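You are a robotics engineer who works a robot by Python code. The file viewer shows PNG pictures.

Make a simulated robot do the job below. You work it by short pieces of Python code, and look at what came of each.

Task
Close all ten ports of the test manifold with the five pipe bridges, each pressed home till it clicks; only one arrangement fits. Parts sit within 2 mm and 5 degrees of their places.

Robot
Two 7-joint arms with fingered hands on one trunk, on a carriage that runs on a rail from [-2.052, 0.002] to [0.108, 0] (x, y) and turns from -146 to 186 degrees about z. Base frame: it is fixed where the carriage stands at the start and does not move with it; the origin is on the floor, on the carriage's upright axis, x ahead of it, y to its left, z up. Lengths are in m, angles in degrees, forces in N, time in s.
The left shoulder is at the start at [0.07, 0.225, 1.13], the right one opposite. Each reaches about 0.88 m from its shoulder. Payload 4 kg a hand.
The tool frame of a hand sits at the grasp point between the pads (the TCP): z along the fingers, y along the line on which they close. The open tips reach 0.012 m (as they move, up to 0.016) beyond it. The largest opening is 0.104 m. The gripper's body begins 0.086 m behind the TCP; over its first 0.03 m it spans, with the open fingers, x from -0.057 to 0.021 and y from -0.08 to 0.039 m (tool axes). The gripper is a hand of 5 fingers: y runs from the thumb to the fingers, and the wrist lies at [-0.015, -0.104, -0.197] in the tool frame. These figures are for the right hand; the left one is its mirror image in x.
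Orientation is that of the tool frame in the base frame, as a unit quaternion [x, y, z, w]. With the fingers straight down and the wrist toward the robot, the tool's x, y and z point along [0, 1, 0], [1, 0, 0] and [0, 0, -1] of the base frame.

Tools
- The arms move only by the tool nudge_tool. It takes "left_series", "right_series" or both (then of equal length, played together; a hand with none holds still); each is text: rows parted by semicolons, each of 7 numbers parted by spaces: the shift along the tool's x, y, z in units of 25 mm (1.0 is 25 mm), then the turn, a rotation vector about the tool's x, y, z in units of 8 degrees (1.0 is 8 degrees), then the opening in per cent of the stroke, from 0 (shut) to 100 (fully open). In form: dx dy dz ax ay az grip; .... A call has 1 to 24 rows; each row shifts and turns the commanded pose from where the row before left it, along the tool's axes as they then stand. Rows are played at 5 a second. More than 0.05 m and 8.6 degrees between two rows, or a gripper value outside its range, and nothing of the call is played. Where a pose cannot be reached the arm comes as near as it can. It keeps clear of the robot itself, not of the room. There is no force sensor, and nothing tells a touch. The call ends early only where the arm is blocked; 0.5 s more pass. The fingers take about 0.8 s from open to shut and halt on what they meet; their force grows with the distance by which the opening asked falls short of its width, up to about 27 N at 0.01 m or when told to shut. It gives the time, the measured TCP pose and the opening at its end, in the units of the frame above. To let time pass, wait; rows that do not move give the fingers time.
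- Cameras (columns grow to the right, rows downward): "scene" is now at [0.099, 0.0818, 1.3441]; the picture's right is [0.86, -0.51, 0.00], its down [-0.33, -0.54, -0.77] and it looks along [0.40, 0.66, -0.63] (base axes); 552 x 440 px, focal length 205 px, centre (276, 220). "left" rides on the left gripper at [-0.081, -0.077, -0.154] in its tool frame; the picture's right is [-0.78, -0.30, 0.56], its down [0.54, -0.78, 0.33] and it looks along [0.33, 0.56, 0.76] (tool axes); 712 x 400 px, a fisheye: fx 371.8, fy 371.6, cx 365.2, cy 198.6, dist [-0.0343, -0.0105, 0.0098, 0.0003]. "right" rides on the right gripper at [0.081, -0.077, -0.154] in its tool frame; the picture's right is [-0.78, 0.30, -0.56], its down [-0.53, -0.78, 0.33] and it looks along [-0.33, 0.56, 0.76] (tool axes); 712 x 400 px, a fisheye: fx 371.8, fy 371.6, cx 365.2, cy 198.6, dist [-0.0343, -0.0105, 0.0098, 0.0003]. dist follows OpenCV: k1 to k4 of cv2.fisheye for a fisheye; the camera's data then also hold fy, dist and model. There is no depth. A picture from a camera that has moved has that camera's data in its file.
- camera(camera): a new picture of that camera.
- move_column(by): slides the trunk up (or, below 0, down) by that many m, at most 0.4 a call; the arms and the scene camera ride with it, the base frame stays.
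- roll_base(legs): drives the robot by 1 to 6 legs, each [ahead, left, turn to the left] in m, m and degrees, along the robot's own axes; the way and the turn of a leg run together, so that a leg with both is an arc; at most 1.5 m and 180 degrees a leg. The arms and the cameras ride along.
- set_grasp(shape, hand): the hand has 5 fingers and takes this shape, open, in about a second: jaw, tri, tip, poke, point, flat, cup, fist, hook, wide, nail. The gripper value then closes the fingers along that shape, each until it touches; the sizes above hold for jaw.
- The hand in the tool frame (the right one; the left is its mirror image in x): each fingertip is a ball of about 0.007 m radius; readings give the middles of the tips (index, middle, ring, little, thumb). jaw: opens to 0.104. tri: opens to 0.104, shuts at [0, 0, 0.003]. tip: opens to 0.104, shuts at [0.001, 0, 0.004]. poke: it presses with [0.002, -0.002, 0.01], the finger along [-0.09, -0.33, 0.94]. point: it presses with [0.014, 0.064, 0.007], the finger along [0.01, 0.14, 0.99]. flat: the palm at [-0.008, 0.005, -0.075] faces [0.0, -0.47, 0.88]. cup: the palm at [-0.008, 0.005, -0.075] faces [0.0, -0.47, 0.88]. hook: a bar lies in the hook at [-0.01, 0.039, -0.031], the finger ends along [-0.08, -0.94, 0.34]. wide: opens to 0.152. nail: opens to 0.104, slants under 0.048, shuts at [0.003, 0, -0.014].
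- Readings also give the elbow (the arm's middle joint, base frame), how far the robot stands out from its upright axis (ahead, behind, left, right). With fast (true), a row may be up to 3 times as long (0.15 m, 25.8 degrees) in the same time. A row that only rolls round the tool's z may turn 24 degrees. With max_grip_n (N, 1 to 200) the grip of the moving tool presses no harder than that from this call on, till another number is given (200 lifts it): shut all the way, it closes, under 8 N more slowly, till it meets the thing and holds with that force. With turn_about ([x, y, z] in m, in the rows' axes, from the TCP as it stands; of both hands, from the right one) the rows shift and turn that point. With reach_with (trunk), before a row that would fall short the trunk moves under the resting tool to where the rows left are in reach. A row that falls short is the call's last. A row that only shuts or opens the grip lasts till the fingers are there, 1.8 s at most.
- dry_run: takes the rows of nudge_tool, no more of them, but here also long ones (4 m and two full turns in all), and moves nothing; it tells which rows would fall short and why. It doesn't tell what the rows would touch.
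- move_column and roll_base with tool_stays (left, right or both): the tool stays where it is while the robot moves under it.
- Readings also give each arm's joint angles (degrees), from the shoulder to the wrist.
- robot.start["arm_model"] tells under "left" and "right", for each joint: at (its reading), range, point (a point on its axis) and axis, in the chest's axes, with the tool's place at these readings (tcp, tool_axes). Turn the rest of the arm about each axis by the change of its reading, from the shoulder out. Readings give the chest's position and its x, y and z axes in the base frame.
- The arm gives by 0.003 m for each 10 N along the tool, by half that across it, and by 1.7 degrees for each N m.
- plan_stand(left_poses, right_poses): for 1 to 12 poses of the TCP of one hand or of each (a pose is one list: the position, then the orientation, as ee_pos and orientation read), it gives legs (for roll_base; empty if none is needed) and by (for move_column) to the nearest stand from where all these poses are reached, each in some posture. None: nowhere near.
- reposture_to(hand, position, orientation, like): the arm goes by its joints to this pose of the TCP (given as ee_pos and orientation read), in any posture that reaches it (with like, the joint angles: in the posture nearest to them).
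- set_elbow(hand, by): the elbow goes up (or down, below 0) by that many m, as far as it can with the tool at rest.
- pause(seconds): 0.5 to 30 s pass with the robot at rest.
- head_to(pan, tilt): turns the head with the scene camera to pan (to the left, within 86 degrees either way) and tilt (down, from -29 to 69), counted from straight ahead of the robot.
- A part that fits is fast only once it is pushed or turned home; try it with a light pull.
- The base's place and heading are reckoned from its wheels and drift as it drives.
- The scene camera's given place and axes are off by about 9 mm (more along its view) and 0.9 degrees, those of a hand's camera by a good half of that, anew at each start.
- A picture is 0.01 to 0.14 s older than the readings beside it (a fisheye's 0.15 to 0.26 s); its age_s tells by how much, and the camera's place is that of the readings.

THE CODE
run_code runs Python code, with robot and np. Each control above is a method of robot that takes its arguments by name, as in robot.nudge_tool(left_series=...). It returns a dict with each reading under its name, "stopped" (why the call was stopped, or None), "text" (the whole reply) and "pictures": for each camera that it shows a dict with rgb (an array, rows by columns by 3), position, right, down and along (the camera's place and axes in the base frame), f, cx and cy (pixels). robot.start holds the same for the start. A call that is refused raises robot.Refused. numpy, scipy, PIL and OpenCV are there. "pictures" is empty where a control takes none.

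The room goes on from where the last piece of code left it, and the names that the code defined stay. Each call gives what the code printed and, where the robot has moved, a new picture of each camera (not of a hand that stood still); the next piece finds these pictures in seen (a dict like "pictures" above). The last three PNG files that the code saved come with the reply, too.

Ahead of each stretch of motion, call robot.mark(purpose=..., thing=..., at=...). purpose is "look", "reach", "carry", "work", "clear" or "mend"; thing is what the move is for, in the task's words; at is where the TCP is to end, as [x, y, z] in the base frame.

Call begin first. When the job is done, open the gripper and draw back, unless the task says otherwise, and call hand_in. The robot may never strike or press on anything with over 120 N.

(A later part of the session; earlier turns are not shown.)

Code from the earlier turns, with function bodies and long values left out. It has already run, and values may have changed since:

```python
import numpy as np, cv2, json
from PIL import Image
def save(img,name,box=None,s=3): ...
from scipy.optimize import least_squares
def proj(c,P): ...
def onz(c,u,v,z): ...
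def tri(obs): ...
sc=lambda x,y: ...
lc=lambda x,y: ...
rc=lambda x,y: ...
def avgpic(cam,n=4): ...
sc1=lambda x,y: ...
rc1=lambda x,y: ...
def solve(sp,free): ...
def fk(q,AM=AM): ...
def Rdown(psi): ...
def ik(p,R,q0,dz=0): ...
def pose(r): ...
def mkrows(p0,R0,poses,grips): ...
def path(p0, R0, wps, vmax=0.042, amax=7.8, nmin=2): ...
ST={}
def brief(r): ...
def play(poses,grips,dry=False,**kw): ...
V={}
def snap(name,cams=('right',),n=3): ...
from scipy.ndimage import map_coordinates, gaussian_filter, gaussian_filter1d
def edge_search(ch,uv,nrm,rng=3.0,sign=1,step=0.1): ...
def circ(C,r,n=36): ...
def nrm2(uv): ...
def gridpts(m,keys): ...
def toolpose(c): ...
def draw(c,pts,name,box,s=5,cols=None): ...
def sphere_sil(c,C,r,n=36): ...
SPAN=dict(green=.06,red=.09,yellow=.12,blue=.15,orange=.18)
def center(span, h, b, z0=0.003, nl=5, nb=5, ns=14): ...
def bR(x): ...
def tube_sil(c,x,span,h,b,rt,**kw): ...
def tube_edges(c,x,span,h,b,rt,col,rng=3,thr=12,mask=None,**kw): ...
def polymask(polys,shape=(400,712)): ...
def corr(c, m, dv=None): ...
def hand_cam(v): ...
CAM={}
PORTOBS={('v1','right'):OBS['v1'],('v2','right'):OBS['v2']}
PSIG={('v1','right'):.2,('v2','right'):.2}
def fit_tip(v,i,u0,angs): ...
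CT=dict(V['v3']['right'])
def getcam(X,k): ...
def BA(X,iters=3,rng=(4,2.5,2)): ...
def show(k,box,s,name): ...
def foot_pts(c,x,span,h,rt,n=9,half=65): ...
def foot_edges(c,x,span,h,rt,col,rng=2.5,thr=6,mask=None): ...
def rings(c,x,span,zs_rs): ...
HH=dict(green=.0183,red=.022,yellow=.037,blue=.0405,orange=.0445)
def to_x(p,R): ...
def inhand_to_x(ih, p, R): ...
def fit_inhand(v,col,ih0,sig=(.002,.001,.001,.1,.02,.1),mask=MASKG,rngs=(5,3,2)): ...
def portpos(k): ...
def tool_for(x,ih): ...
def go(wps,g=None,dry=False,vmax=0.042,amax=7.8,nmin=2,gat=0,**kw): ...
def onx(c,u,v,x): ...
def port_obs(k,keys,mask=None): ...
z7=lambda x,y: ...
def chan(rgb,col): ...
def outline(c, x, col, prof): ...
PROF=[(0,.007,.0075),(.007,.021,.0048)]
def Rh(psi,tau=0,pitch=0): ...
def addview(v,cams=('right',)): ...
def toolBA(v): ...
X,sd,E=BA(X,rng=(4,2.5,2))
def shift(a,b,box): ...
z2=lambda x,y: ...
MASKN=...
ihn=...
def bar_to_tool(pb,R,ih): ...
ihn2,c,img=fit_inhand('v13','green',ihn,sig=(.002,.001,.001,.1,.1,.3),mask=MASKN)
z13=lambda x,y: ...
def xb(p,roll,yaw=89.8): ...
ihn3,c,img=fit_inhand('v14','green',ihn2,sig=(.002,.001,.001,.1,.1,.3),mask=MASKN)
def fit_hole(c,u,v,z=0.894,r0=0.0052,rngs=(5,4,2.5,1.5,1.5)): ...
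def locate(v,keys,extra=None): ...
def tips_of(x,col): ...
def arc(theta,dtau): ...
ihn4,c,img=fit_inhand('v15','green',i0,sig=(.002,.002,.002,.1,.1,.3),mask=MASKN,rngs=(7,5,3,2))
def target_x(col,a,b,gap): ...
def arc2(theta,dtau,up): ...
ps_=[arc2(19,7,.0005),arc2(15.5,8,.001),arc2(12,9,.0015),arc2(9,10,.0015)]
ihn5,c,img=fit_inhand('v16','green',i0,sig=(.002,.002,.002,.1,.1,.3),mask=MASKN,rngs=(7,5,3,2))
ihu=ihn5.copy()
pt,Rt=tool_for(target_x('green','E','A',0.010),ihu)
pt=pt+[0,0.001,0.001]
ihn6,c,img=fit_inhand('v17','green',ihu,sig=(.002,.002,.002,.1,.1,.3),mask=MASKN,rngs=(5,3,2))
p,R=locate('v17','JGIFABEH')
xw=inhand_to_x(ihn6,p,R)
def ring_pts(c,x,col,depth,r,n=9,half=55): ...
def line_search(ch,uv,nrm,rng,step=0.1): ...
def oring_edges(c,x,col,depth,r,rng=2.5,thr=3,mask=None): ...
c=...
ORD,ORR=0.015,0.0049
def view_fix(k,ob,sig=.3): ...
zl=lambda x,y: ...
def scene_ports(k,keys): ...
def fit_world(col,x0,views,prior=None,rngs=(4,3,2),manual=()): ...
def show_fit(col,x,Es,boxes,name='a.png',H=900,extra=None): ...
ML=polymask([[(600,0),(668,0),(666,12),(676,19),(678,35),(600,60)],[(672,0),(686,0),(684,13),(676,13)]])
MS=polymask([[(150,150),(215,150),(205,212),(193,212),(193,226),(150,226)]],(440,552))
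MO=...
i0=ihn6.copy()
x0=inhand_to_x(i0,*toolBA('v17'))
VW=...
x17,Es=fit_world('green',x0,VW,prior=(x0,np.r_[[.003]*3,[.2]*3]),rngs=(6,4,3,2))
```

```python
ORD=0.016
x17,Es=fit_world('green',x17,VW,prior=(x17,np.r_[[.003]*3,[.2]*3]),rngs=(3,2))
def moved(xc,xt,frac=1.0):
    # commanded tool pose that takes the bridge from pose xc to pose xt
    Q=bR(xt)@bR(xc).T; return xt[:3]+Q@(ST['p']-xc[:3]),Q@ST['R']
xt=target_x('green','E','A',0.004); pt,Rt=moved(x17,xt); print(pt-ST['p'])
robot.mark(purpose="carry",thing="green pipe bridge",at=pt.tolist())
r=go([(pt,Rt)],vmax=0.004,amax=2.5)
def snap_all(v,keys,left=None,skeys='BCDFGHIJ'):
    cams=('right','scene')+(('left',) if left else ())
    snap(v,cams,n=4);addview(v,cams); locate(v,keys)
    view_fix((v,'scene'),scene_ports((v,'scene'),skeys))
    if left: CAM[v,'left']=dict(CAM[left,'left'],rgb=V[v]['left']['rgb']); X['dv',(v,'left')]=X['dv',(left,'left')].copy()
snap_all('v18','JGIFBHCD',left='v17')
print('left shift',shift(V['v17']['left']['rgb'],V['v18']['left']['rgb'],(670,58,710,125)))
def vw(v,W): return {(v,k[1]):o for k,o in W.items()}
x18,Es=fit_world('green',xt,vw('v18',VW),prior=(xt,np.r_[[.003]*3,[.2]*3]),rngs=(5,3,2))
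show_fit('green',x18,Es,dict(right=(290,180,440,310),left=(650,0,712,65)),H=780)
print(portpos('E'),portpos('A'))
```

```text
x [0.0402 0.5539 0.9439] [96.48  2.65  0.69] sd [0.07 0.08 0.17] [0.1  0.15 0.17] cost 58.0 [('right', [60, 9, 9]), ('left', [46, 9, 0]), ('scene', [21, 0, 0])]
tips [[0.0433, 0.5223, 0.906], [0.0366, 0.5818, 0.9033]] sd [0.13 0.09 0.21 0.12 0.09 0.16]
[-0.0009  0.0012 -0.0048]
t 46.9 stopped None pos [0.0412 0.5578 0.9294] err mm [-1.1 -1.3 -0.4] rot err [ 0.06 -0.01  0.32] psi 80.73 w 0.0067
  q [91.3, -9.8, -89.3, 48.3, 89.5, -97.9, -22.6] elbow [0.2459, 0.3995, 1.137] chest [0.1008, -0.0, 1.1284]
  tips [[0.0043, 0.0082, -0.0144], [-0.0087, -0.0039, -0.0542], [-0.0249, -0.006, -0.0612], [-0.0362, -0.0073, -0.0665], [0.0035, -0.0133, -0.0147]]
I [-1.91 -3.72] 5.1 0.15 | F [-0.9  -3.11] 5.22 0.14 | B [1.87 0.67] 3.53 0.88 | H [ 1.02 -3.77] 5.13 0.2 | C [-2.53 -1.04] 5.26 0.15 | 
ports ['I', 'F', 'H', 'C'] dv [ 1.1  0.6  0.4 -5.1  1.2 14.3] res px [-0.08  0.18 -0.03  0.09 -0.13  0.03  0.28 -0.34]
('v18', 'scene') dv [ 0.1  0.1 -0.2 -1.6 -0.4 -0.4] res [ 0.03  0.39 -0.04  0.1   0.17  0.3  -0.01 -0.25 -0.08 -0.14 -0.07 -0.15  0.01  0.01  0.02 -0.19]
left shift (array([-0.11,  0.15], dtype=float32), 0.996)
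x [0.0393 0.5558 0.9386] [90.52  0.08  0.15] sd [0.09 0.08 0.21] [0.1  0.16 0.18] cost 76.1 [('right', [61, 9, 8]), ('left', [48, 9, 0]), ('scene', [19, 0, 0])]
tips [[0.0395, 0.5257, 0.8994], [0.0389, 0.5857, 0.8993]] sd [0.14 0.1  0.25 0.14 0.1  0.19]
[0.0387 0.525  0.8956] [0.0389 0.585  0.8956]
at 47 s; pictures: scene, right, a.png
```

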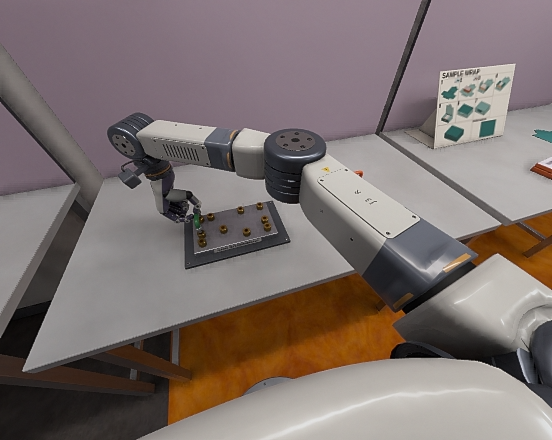

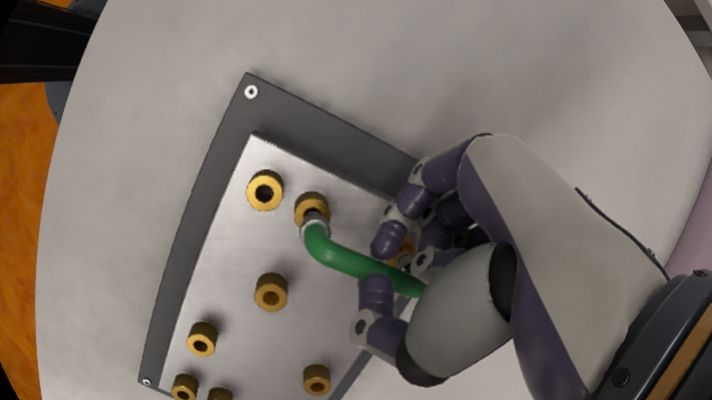

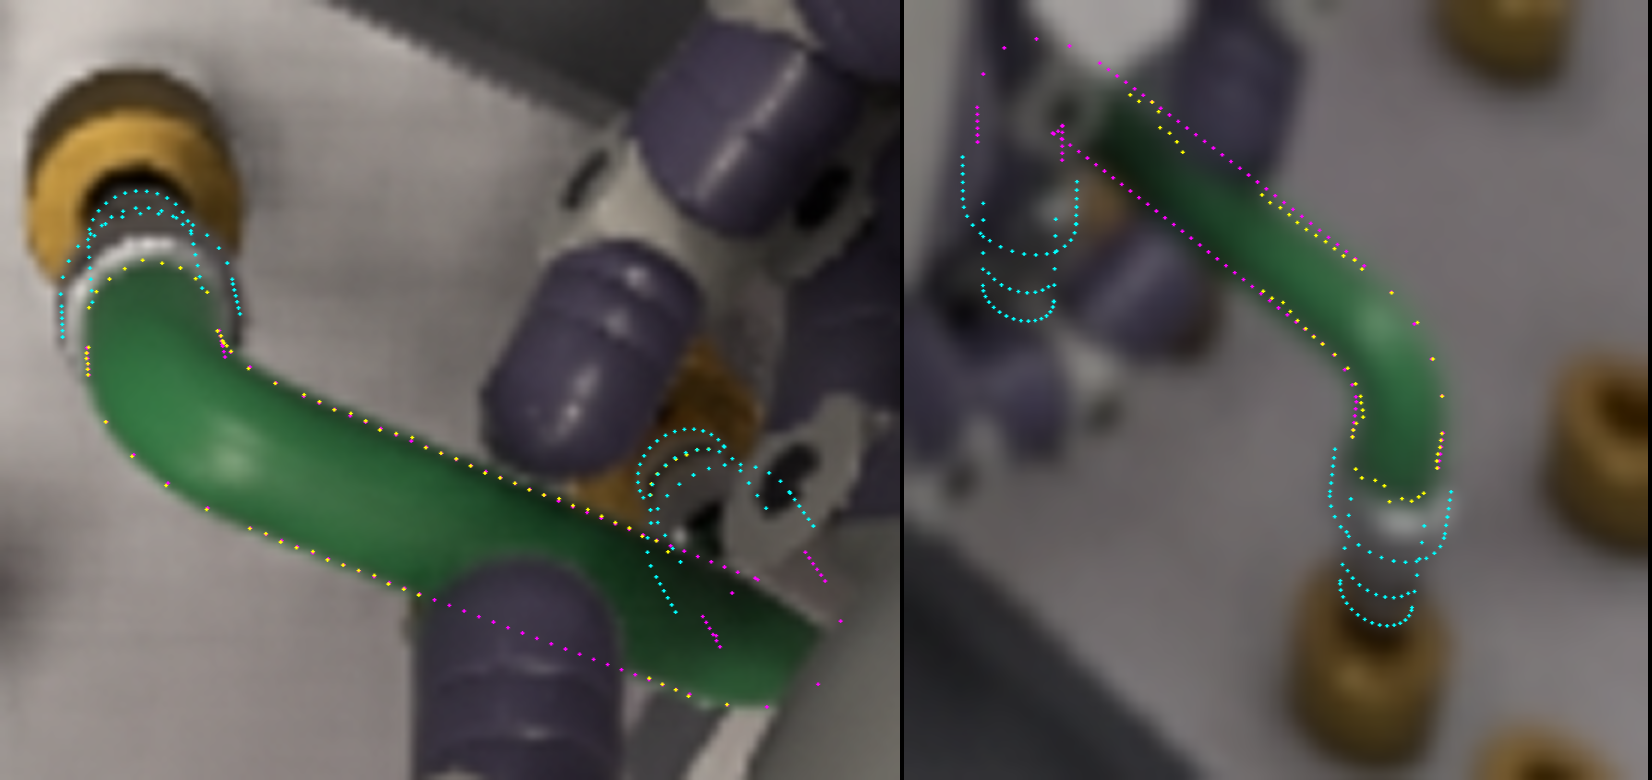

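```python
import time
def avgpic(cam,n=4):
    ps=[robot.camera(camera=cam)['pictures'][cam] for i in range(n)]
    for it in range(5):
        sm=[cv2.GaussianBlur(p['rgb'].astype(np.float32).mean(2),(0,0),1.2) for p in (ps[0],ps[-1])]
        d=np.percentile(np.abs(sm[0]*sm[1].mean()/sm[0].mean()-sm[1]),99.8)
        if d<3.5 or n==1: break
        ps=ps[1:]+[robot.camera(camera=cam)['pictures'][cam]]
    c=dict(ps[-1]); c['rgb']=np.mean([p['rgb'].astype(float) for p in ps],0).round().astype(np.uint8); c['still']=(it,round(float(d),1)) if n>1 else None
    return c
snap_all('v18','JGIFHCD',left='v17'); print([V['v18'][k]['still'] for k in ('right','left','scene')])
x18,Es=fit_world('green',x18,vw('v18',VW),prior=(x18,np.r_[[.003]*3,[.2]*3]),rngs=(3,2))
show_fit('green',x18,Es,dict(right=(290,180,440,310),left=(650,0,712,65)),H=780,extra=np.r_[circ(portpos('E'),.0052),circ(portpos('A'),.0052)])
print(portpos('E'),portpos('A'))
```

```text
I [-1.9  -3.72] 5.08 0.15 | F [-0.92 -3.09] 5.21 0.15 | H [ 1.01 -3.79] 5.13 0.25 | C [-2.57 -1.05] 5.27 0.14 | 
ports ['I', 'F', 'H', 'C'] dv [ 1.1  0.6  0.4 -5.1  1.2 14.4] res px [-0.11  0.18 -0.02  0.07 -0.14  0.05  0.29 -0.33]
('v18', 'scene') dv [ 0.1  0.1 -0.2 -1.6 -0.5 -0.4] res [ 0.04  0.38 -0.04  0.09  0.17  0.3  -0.01 -0.21 -0.08 -0.15 -0.08 -0.16  0.01  0.    0.02 -0.19]
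[(0, 1.7), (0, 1.1), (0, 0.9)]
x [0.0391 0.5558 0.9389] [90.46  0.11  0.07] sd [0.09 0.09 0.2 ] [0.11 0.16 0.18] cost 81.4 [('right', [60, 9, 8]), ('left', [47, 9, 0]), ('scene', [19, 0, 0])]
tips [[0.0393, 0.5257, 0.8996], [0.0389, 0.5857, 0.8995]] sd [0.14 0.1  0.24 0.13 0.1  0.18]
[0.0387 0.525  0.8956] [0.0389 0.585  0.8956]
at 47 s; pictures: a.png
```

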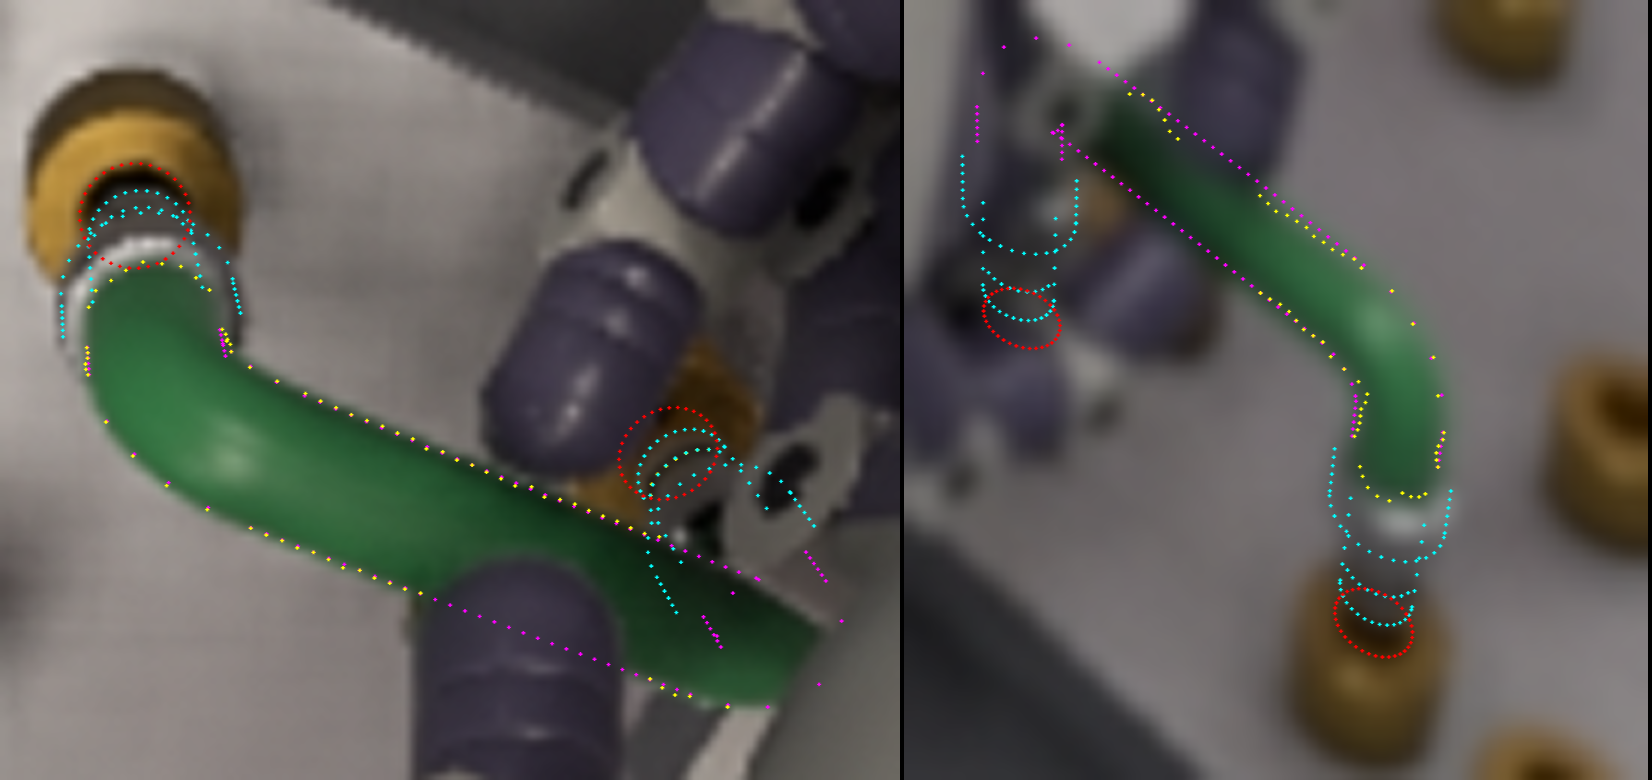

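```python
def locate(v,keys,extra=None):
    k=(v,'right'); X['dv',k]=np.zeros(6)
    for it in range(2):
        ob=port_obs(k,keys); ob.update(extra or {}); PORTOBS[k]=ob; PSIG[k]=.2
        ks=list(ob); uv=np.array([ob[n] for n in ks])
        f=lambda d:np.r_[(proj(corr(CAM[k],X['m_right'],d),gridpts(X['man'],ks))-uv).ravel()/.15,d/np.r_[[.0012]*3,[.007]*3]]
        s=least_squares(f,np.zeros(6),x_scale=1e-3); X['dv',k]=s.x
    print('ports',ks,'dv',(s.x*1000).round(1),'res px',(s.fun[:-6]*.15).round(2)); return toolBA(v)
ps_=[moved(x18,target_x('green','E','A',g)) for g in (.003,.0015,0,-.002,-.0045,-.007)]
robot.mark(purpose="carry",thing="green pipe bridge",at=ps_[-1][0].tolist())
r=play(ps_,[0]*len(ps_))
snap_all('v19','JGIFHCD',left='v17')
xt=target_x('green','E','A',-.007)
x19,Es=fit_world('green',xt,vw('v19',VW),prior=(xt,np.r_[[.003]*3,[.2]*3]),rngs=(5,3,2))
show_fit('green',x19,Es,dict(right=(290,180,440,310),left=(650,5,712,70)),H=780,extra=np.r_[circ(portpos('E'),.0052),circ(portpos('A'),.0052)])
```

```text
t 48.4 stopped None pos [0.0434 0.5587 0.9236] err mm [1.4 0.4 4.8] rot err [0.09 0.04 0.18] psi 79.92 w 0.0066
  q [90.6, -9.9, -89.4, 47.7, 89.0, -97.5, -22.2] elbow [0.2488, 0.4032, 1.1341] chest [0.1013, -0.0005, 1.1277]
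  tips [[0.0038, 0.0075, -0.014], [-0.0087, -0.0039, -0.0542], [-0.0249, -0.006, -0.0612], [-0.0362, -0.0073, -0.0665], [0.002, -0.0139, -0.0139]]
I [ 1.03 -0.26] 5.05 0.15 | F [ 0.94 -0.2 ] 5.22 0.15 | H [0.77 0.17] 5.15 0.23 | 
I [-0.03 -0.02] 5.07 0.15 | F [ 0.05 -0.  ] 5.24 0.16 | H [-0.01  0.02] 5.15 0.18 | 
ports ['I', 'F', 'H'] dv [ 0.  -0.4  0.3 -0.2 -3.  -1.7] res px [ 0.03  0.01 -0.05  0.01  0.02 -0.02]
('v19', 'scene') dv [ 0.1 -0.  -0.  -1.8 -0.4  0.1] res [-0.08  0.42  0.14  0.29 -0.    0.25 -0.03 -0.42  0.14 -0.14 -0.19 -0.03  0.08 -0.05 -0.02 -0.24]
x [0.041  0.5562 0.932 ] [87.16  1.7   4.55] sd [0.09 0.08 0.2 ] [0.11 0.16 0.2 ] cost 88.3 [('right', [61, 9, 9]), ('left', [49, 9, 0]), ('scene', [22, 0, 0])]
tips [[0.0363, 0.5253, 0.8937], [0.0393, 0.5852, 0.8919]] sd [0.13 0.1  0.24 0.14 0.11 0.19]
at 48 s; pictures: scene, right, a.png
```

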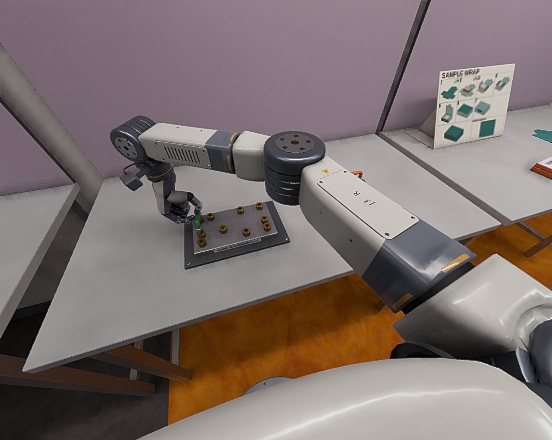

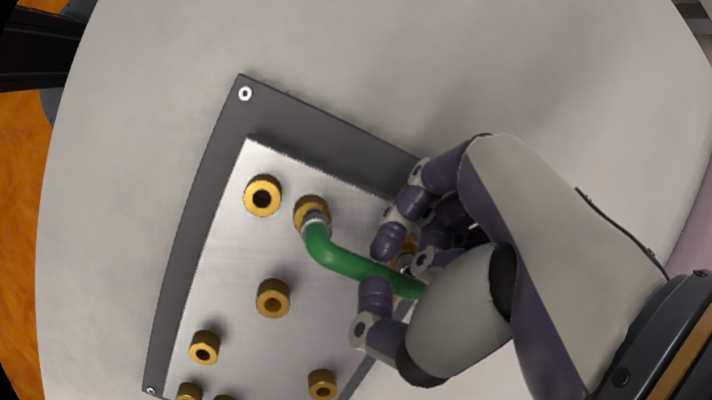

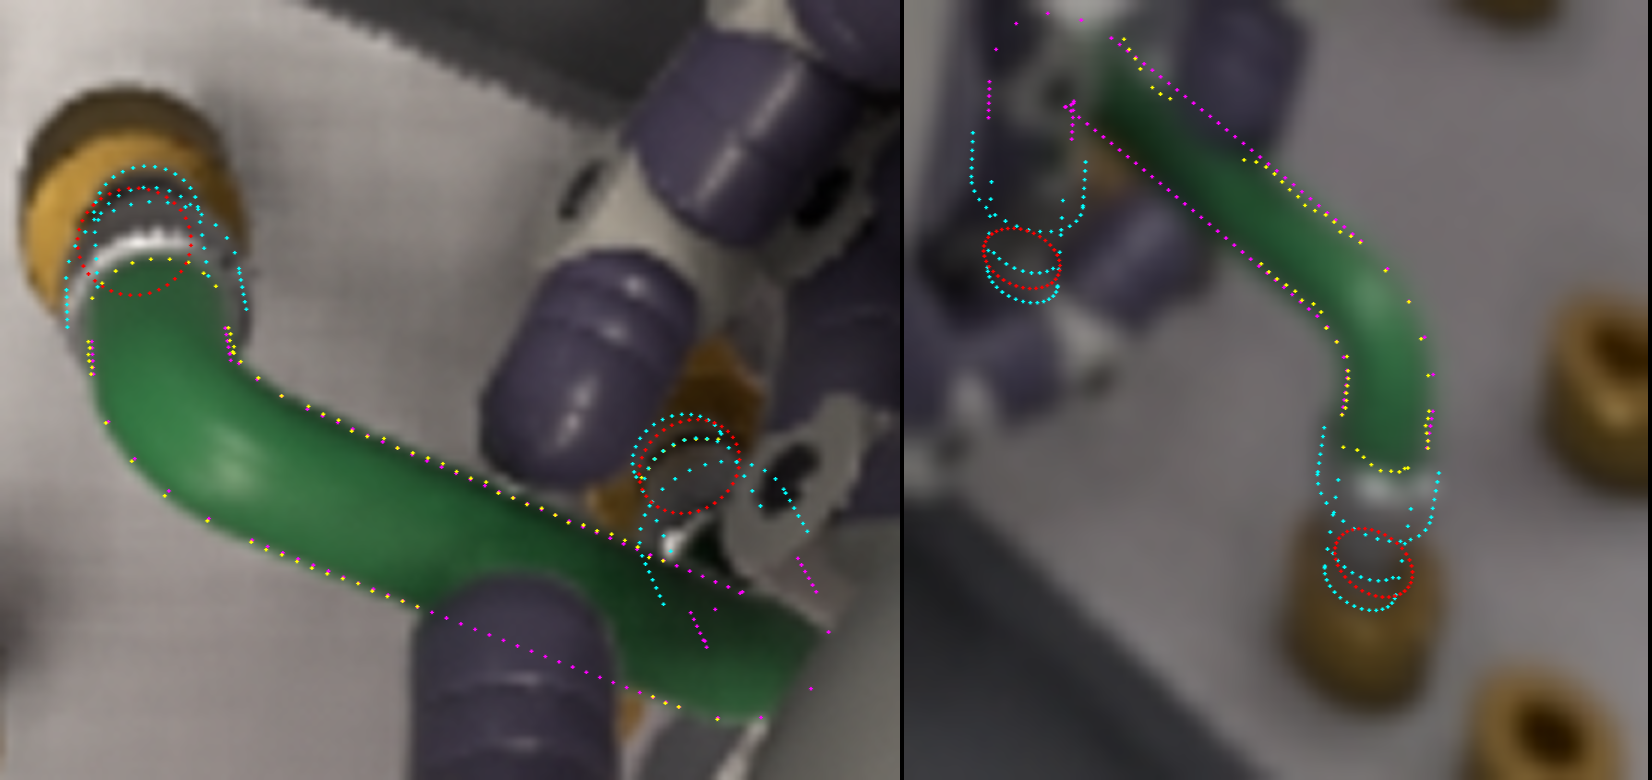

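```python
p,R=ST['p'],ST['R']
robot.mark(purpose="mend",thing="green pipe bridge",at=(p+[0,0,.009]).tolist())
r=play([(p+[0,0,.004],R),(p+[0,0,.009],R)],[0,0])
snap_all('v20','JGIFHCD',left='v17')
xt=target_x('green','E','A',.002)
x20,Es=fit_world('green',xt,vw('v20',VW),prior=(xt,np.r_[[.003]*3,[.2]*3]),rngs=(5,3,2))
EA=np.r_[circ(portpos('E'),.0052),circ(portpos('A'),.0052)]
show_fit('green',x20,Es,dict(right=(290,180,440,310),left=(650,5,712,70)),H=780,extra=EA)
Image.fromarray(np.hstack([cv2.resize(V[v]['right']['rgb'][185:255,285:345],None,fx=9,fy=9,interpolation=cv2.INTER_CUBIC) for v in ('v18','v19','v20')])).save('b.png')
```

```text
t 49.3 stopped None pos [0.0418 0.5574 0.9262] err mm [-0.2 -0.9 -1.6] rot err [-0.12  0.13  0.08] psi 79.83 w 0.006
  q [90.9, -9.8, -89.0, 48.1, 89.1, -97.9, -22.0] elbow [0.2467, 0.4018, 1.1352] chest [0.1015, -0.001, 1.1282]
  tips [[0.0043, 0.0091, -0.0124], [-0.0087, -0.0039, -0.0542], [-0.0249, -0.006, -0.0612], [-0.0362, -0.0073, -0.0665], [0.0031, -0.0133, -0.0147]]
I [-0.94  0.11] 5.12 0.11 | F [-0.83  0.01] 5.25 0.16 | H [-1.1  -0.56] 5.19 0.17 | 
I [-0.01 -0.03] 5.11 0.15 | F [0.04 0.05] 5.23 0.15 | H [-0.03 -0.03] 5.17 0.16 | 
ports ['I', 'F', 'H'] dv [ 0.3  0.7 -0.8 -0.4  0.2 -0.6] res px [ 0.01  0.02 -0.04 -0.05  0.03  0.03]
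('v20', 'scene') dv [ 0.1  0.1 -0.2 -1.7 -0.7 -0.1] res [ 0.04  0.31 -0.18  0.28  0.29  0.2   0.1  -0.22 -0.02 -0.14 -0.08 -0.08 -0.04 -0.05 -0.08 -0.24]
x [0.0387 0.5553 0.9354] [84.98  1.12  3.39] sd [0.09 0.09 0.2 ] [0.1  0.15 0.19] cost 88.3 [('right', [59, 9, 9]), ('left', [48, 9, 0]), ('scene', [21, 0, 0])]
tips [[0.0337, 0.5248, 0.8968], [0.0389, 0.5846, 0.8956]] sd [0.14 0.1  0.24 0.13 0.11 0.19]
at 49 s; pictures: scene, right, a.png, b.png
```

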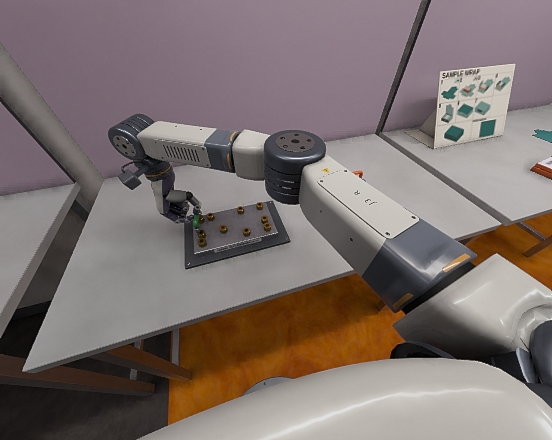

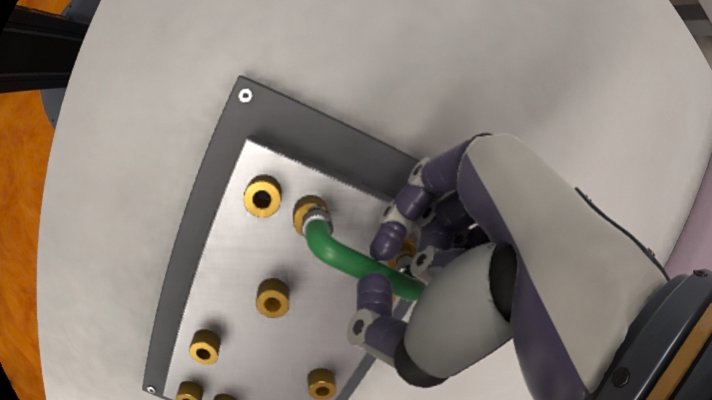

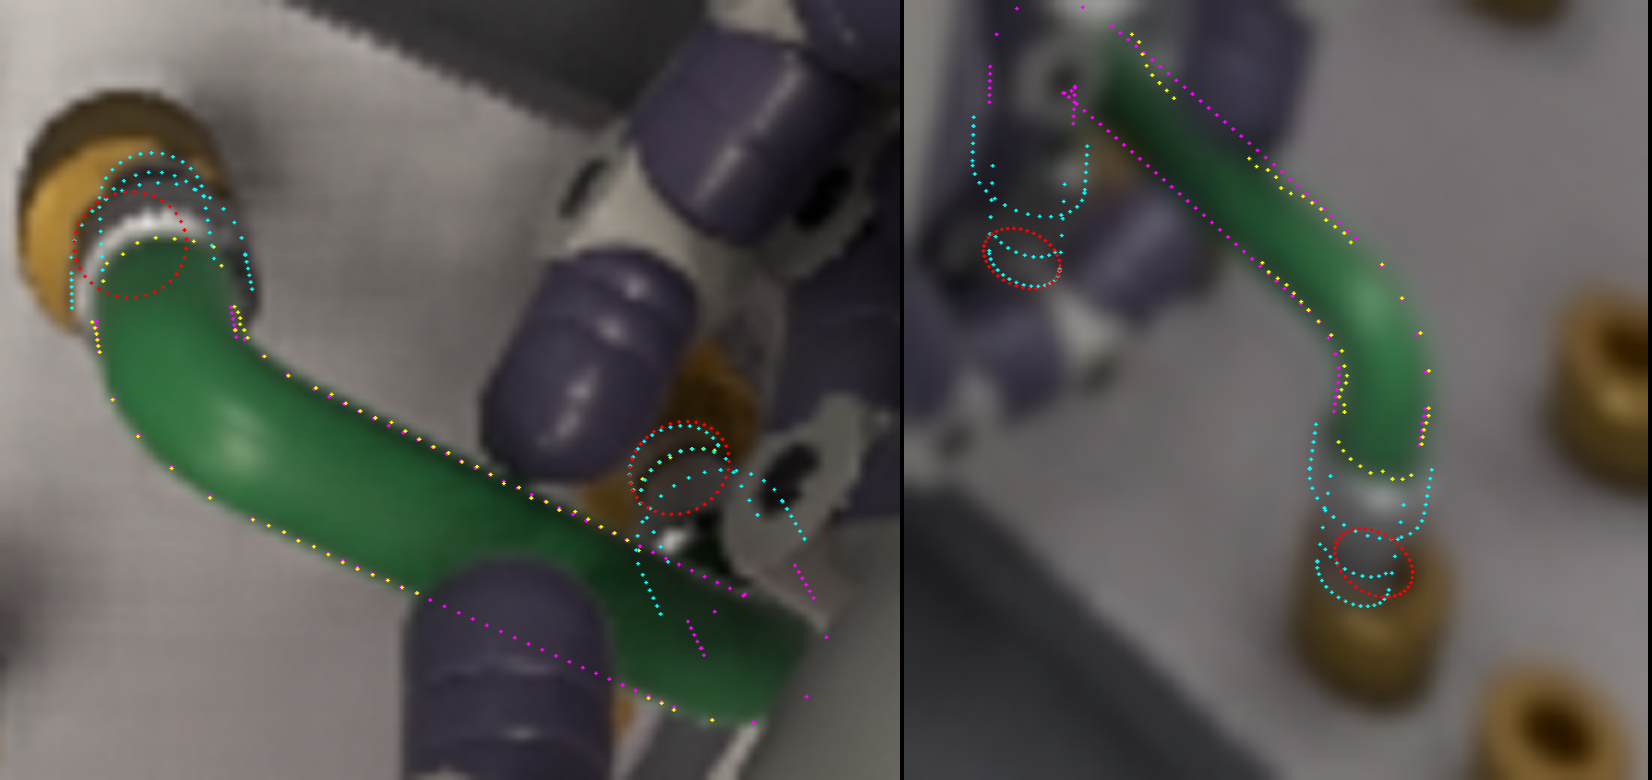

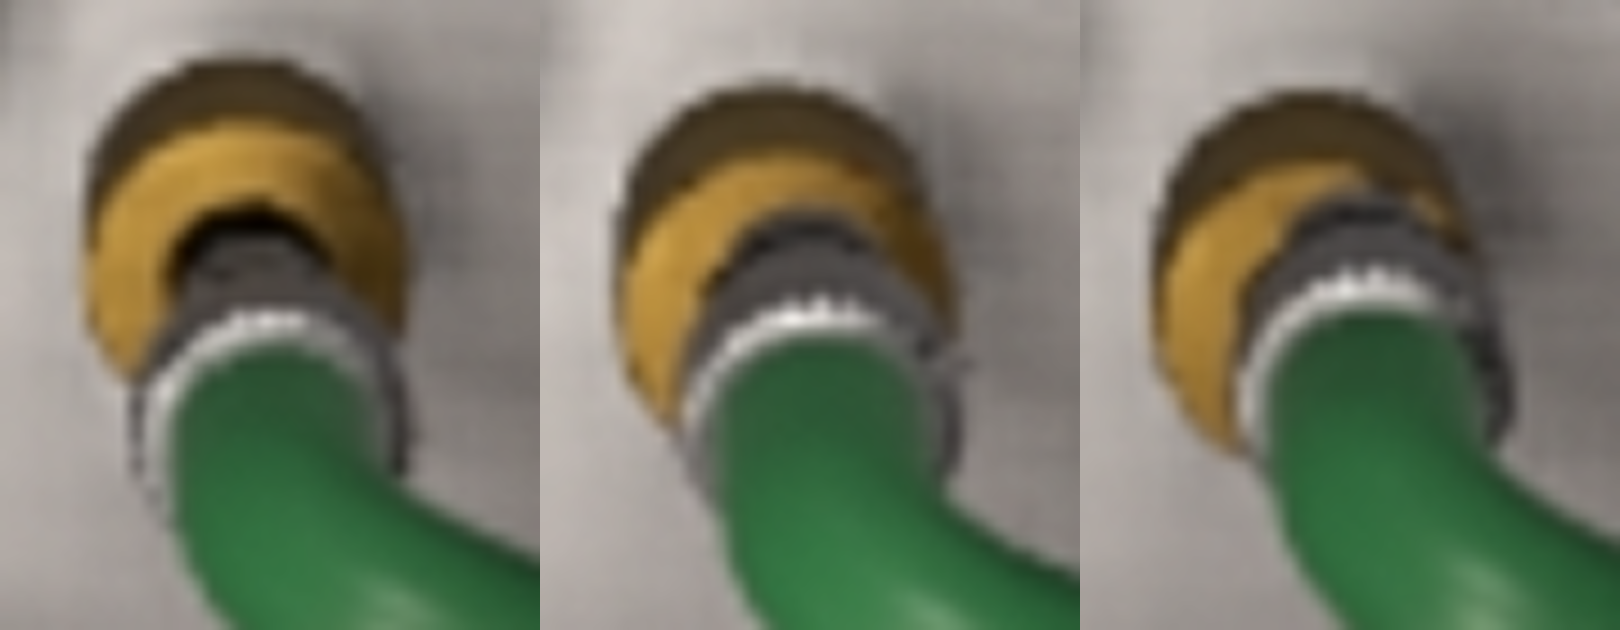

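```python
def x_from_tip(col,side,tip,yaw,pitch,roll):
    x=np.r_[0,0,0,yaw,pitch,roll]; x[:3]=np.array(tip)-tips_of(x,col)[side]; return x
T=tips_of(x20,'green'); xt0=target_x('green','E','A',0)
xa=x_from_tip('green',0,T[0]+[0,0.0003,0.0003],x20[3],np.radians(3.3),x20[5])
Ta=tips_of(xa,'green'); far=np.r_[portpos('A')[:2],Ta[1][2]]
seq=[xa]+[x_from_tip('green',1,far,x20[3]+f*(xt0[3]-x20[3]),np.radians(3.3),x20[5]*(1-f)) for f in (.3,.7,1)]
print(Ta,tips_of(seq[-1],'green'))
ps_=[moved(x20,x) for x in seq]
robot.mark(purpose="carry",thing="green pipe bridge",at=ps_[-1][0].tolist())
r=play(ps_,[0]*len(ps_))
snap_all('v21','JGIFHCD',left='v17')
x21,Es=fit_world('green',seq[-1],vw('v21',VW),prior=(seq[-1],np.r_[[.003]*3,[.2]*3]),rngs=(5,3,2))
show_fit('green',x21,Es,dict(right=(290,180,440,310),left=(650,5,712,70)),H=780,extra=EA)
save(V['v21']['right']['rgb'],'b.png',(285,185,435,295),9)
```

```text
[[0.0337 0.5251 0.8971]
 [0.0389 0.5848 0.8936]] [[0.0387 0.5251 0.8971]
 [0.0389 0.585  0.8936]]
t 50.3 stopped None pos [0.0433 0.5586 0.928 ] err mm [ 1.1 -1.7  0.9] rot err [-0.08 -0.03 -0.11] psi 84.44 w 0.0063
  q [90.9, -14.0, -90.1, 41.3, 88.7, -101.0, -29.6] elbow [0.2238, 0.3944, 1.134] chest [0.1014, -0.0009, 1.1283]
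  tips [[0.0043, 0.0091, -0.0124], [-0.0087, -0.0039, -0.0542], [-0.0249, -0.006, -0.0612], [-0.0362, -0.0073, -0.0665], [0.0039, -0.0146, -0.0154]]
I [-2.64  1.72] 6.19 1.37 | F [0.52 5.29] 5.29 0.19 | H [-2.54  5.16] 5.2 0.29 | 
J [0.47 1.87] 5.15 0.14 | I [0.39 0.98] 5.16 0.15 | F [0.08 0.06] 5.23 0.15 | H [-0.08 -0.03] 5.15 0.22 | C [0.56 0.76] 5.18 0.16 | 
ports ['J', 'I', 'F', 'H', 'C'] dv [ -0.8  -0.2  -0.7  -0.1  19.7 -26.8] res px [-0.06 -0.12 -0.03  0.05  0.11  0.06 -0.03 -0.01  0.01 -0.02]
('v21', 'scene') dv [ 0.1 -0.  -0.1 -1.7 -0.7 -0.4] res [-0.04  0.31 -0.02  0.27  0.4   0.08 -0.03 -0.03 -0.06 -0.16 -0.1  -0.14 -0.02 -0.07 -0.07 -0.21]
x [0.0393 0.5576 0.933 ] [82.69  3.86  2.67] sd [0.09 0.09 0.19] [0.13 0.19 0.22] cost 85.6 [('right', [57, 9, 6]), ('left', [46, 9, 0]), ('scene', [21, 0, 0])]
tips [[0.0333, 0.5256, 0.8959], [0.0409, 0.5849, 0.8919]] sd [0.15 0.11 0.23 0.17 0.13 0.2 ]
at 50 s; pictures: scene, right, a.png, b.png
```

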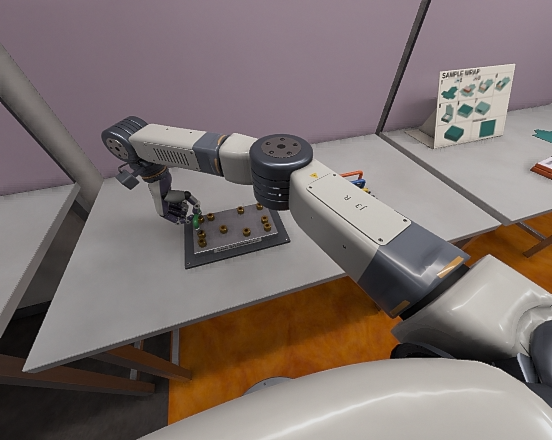

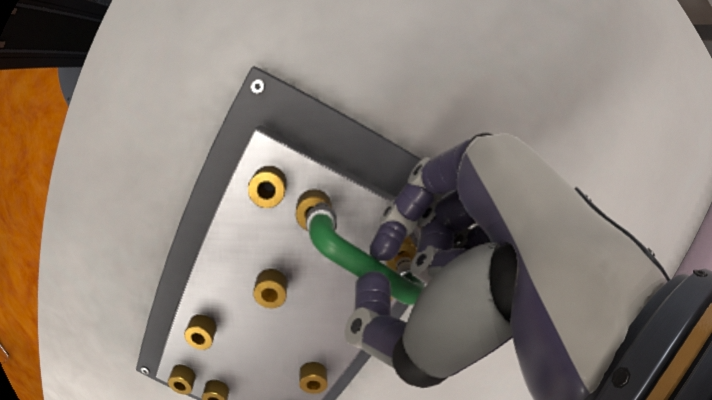

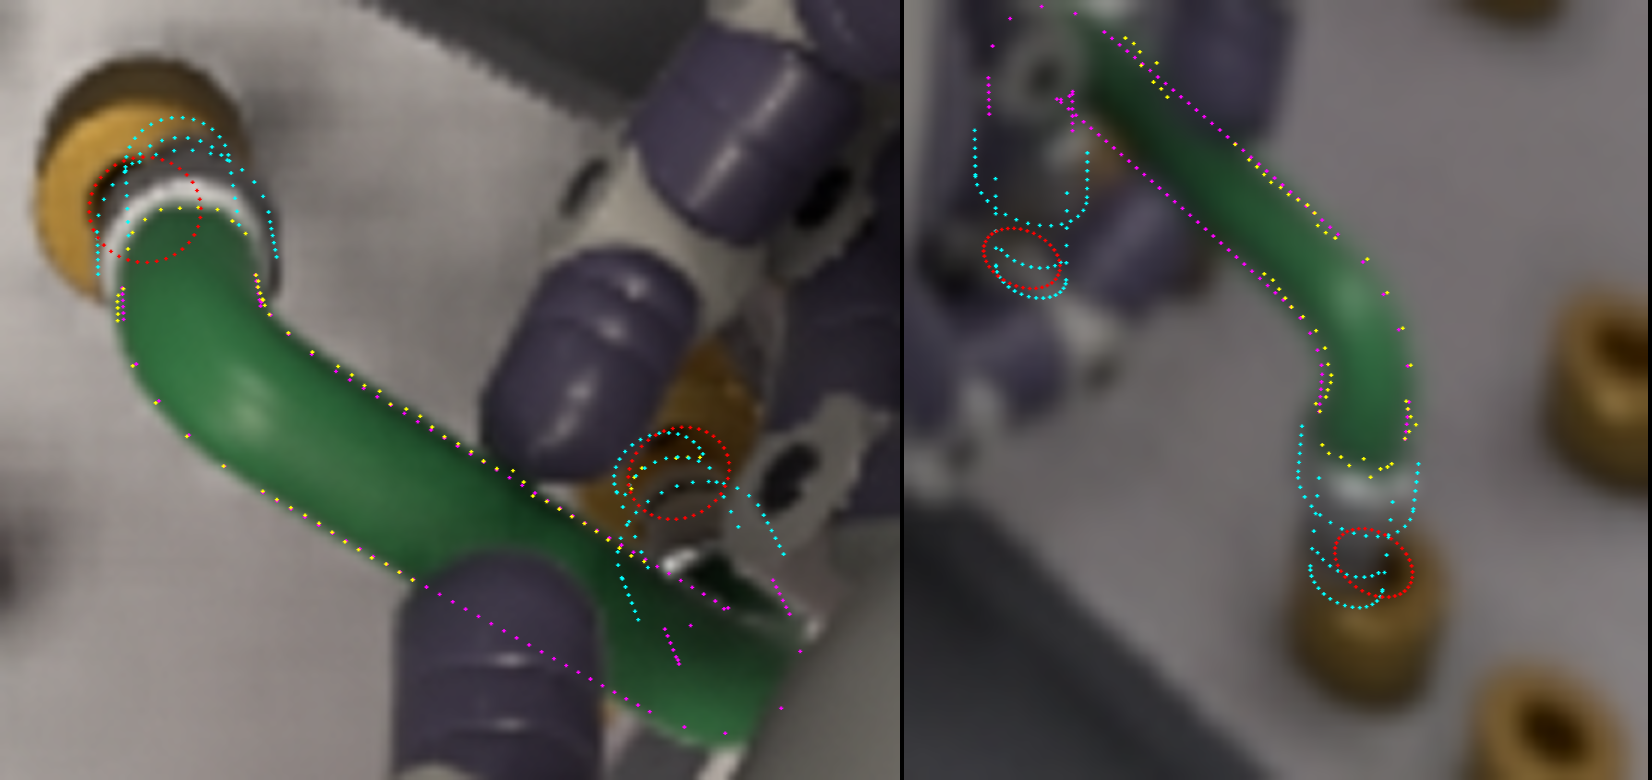

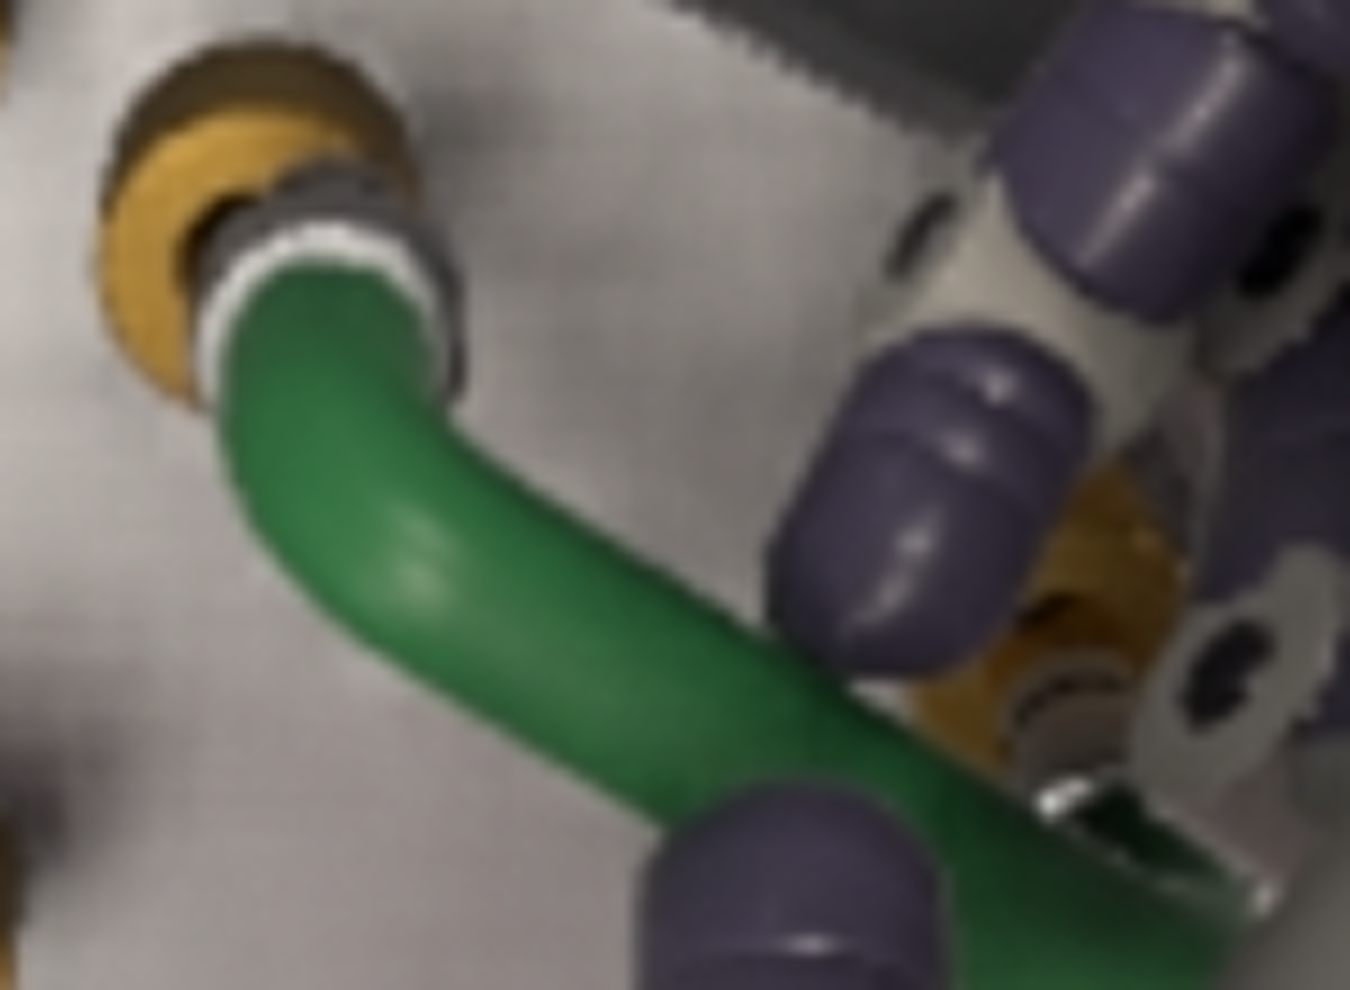

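```python
x0=x21.copy(); x0[3]=np.radians(81); x0[4]=np.radians(0); x0[0]+=.001; x0[2]+=.002
x21b,Es=fit_world('green',x0,vw('v21',VW),prior=(x0,np.r_[[.003]*3,[.2]*3]),rngs=(3,3,2))
p,R=ST['p'],ST['R']
robot.mark(purpose="mend",thing="green pipe bridge",at=(p+[0,0,.006]).tolist())
r=play([(p+[0,0,.003],R),(p+[0,0,.006],R)],[0,0])
snap_all('v22','JGIFHCD',left='v17')
x0=x21b.copy(); x0[2]+=.004
x22,Es=fit_world('green',x0,vw('v22',VW),prior=(x0,np.r_[[.003]*3,[.2]*3]),rngs=(6,4,3,2))
show_fit('green',x22,Es,dict(right=(290,180,440,310),left=(650,5,712,70)),H=780,extra=EA)
save(V['v22']['right']['rgb'],'b.png',(285,185,435,315),8)
```

```text
x [0.0389 0.5568 0.9343] [83.17 -0.86  0.96] sd [0.09 0.09 0.2 ] [0.1  0.18 0.19] cost 82.5 [('right', [60, 9, 9]), ('left', [47, 7, 0]), ('scene', [24, 0, 0])]
tips [[0.0347, 0.5277, 0.8945], [0.0418, 0.5872, 0.8954]] sd [0.13 0.11 0.25 0.14 0.11 0.19]
t 51.1 stopped None pos [0.043  0.5582 0.9318] err mm [ 0.8 -2.1 -1.3] rot err [ 0.08 -0.1   0.14] psi 84.68 w 0.0062
  q [91.4, -14.0, -89.8, 41.3, 88.8, -101.4, -29.6] elbow [0.2233, 0.3946, 1.1379] chest [0.1015, -0.0006, 1.1283]
  tips [[0.0043, 0.0091, -0.0124], [-0.0087, -0.0039, -0.0542], [-0.0249, -0.006, -0.0612], [-0.0362, -0.0073, -0.0665], [0.004, -0.0131, -0.0143]]
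J [-0.37 -0.67] 5.1 0.15 | G [-0.49 -0.63] 5.12 0.14 | I [-0.62 -0.5 ] 5.09 0.15 | F [-1.02 -0.49] 5.22 0.14 | H [-1.3  -0.51] 5.14 0.28 | C [-0.78 -0.43] 5.17 0.29 | 
J [ 0.06 -0.03] 5.12 0.13 | G [-0.01 -0.03] 5.14 0.13 | I [0.04 0.08] 5.1 0.15 | F [-0.01  0.01] 5.22 0.15 | H [ 0.01 -0.08] 5.14 0.29 | C [-0.07  0.01] 5.18 0.27 | 
ports ['J', 'G', 'I', 'F', 'H', 'C'] dv [-0.2  0.8  0.1 -2.1 -2.2 -1.5] res px [-0.06  0.03  0.01  0.03 -0.04 -0.08  0.01 -0.03 -0.    0.07  0.07 -0.01]
('v22', 'scene') dv [ 0.1 -0.1 -0.  -1.7 -0.8 -0.3] res [-0.05  0.3  -0.08  0.27  0.38  0.08 -0.04 -0.04 -0.07 -0.16 -0.11 -0.15  0.06 -0.02 -0.03 -0.21]
x [0.0387 0.557  0.9395] [85.98 -1.61 -2.73] sd [0.1  0.09 0.22] [0.11 0.17 0.2 ] cost 80.5 [('right', [60, 9, 9]), ('left', [45, 9, 0]), ('scene', [19, 0, 0])]
tips [[0.0385, 0.5281, 0.8994], [0.0428, 0.5879, 0.9011]] sd [0.16 0.11 0.27 0.14 0.11 0.19]
at 51 s; pictures: scene, right, a.png, b.png
```

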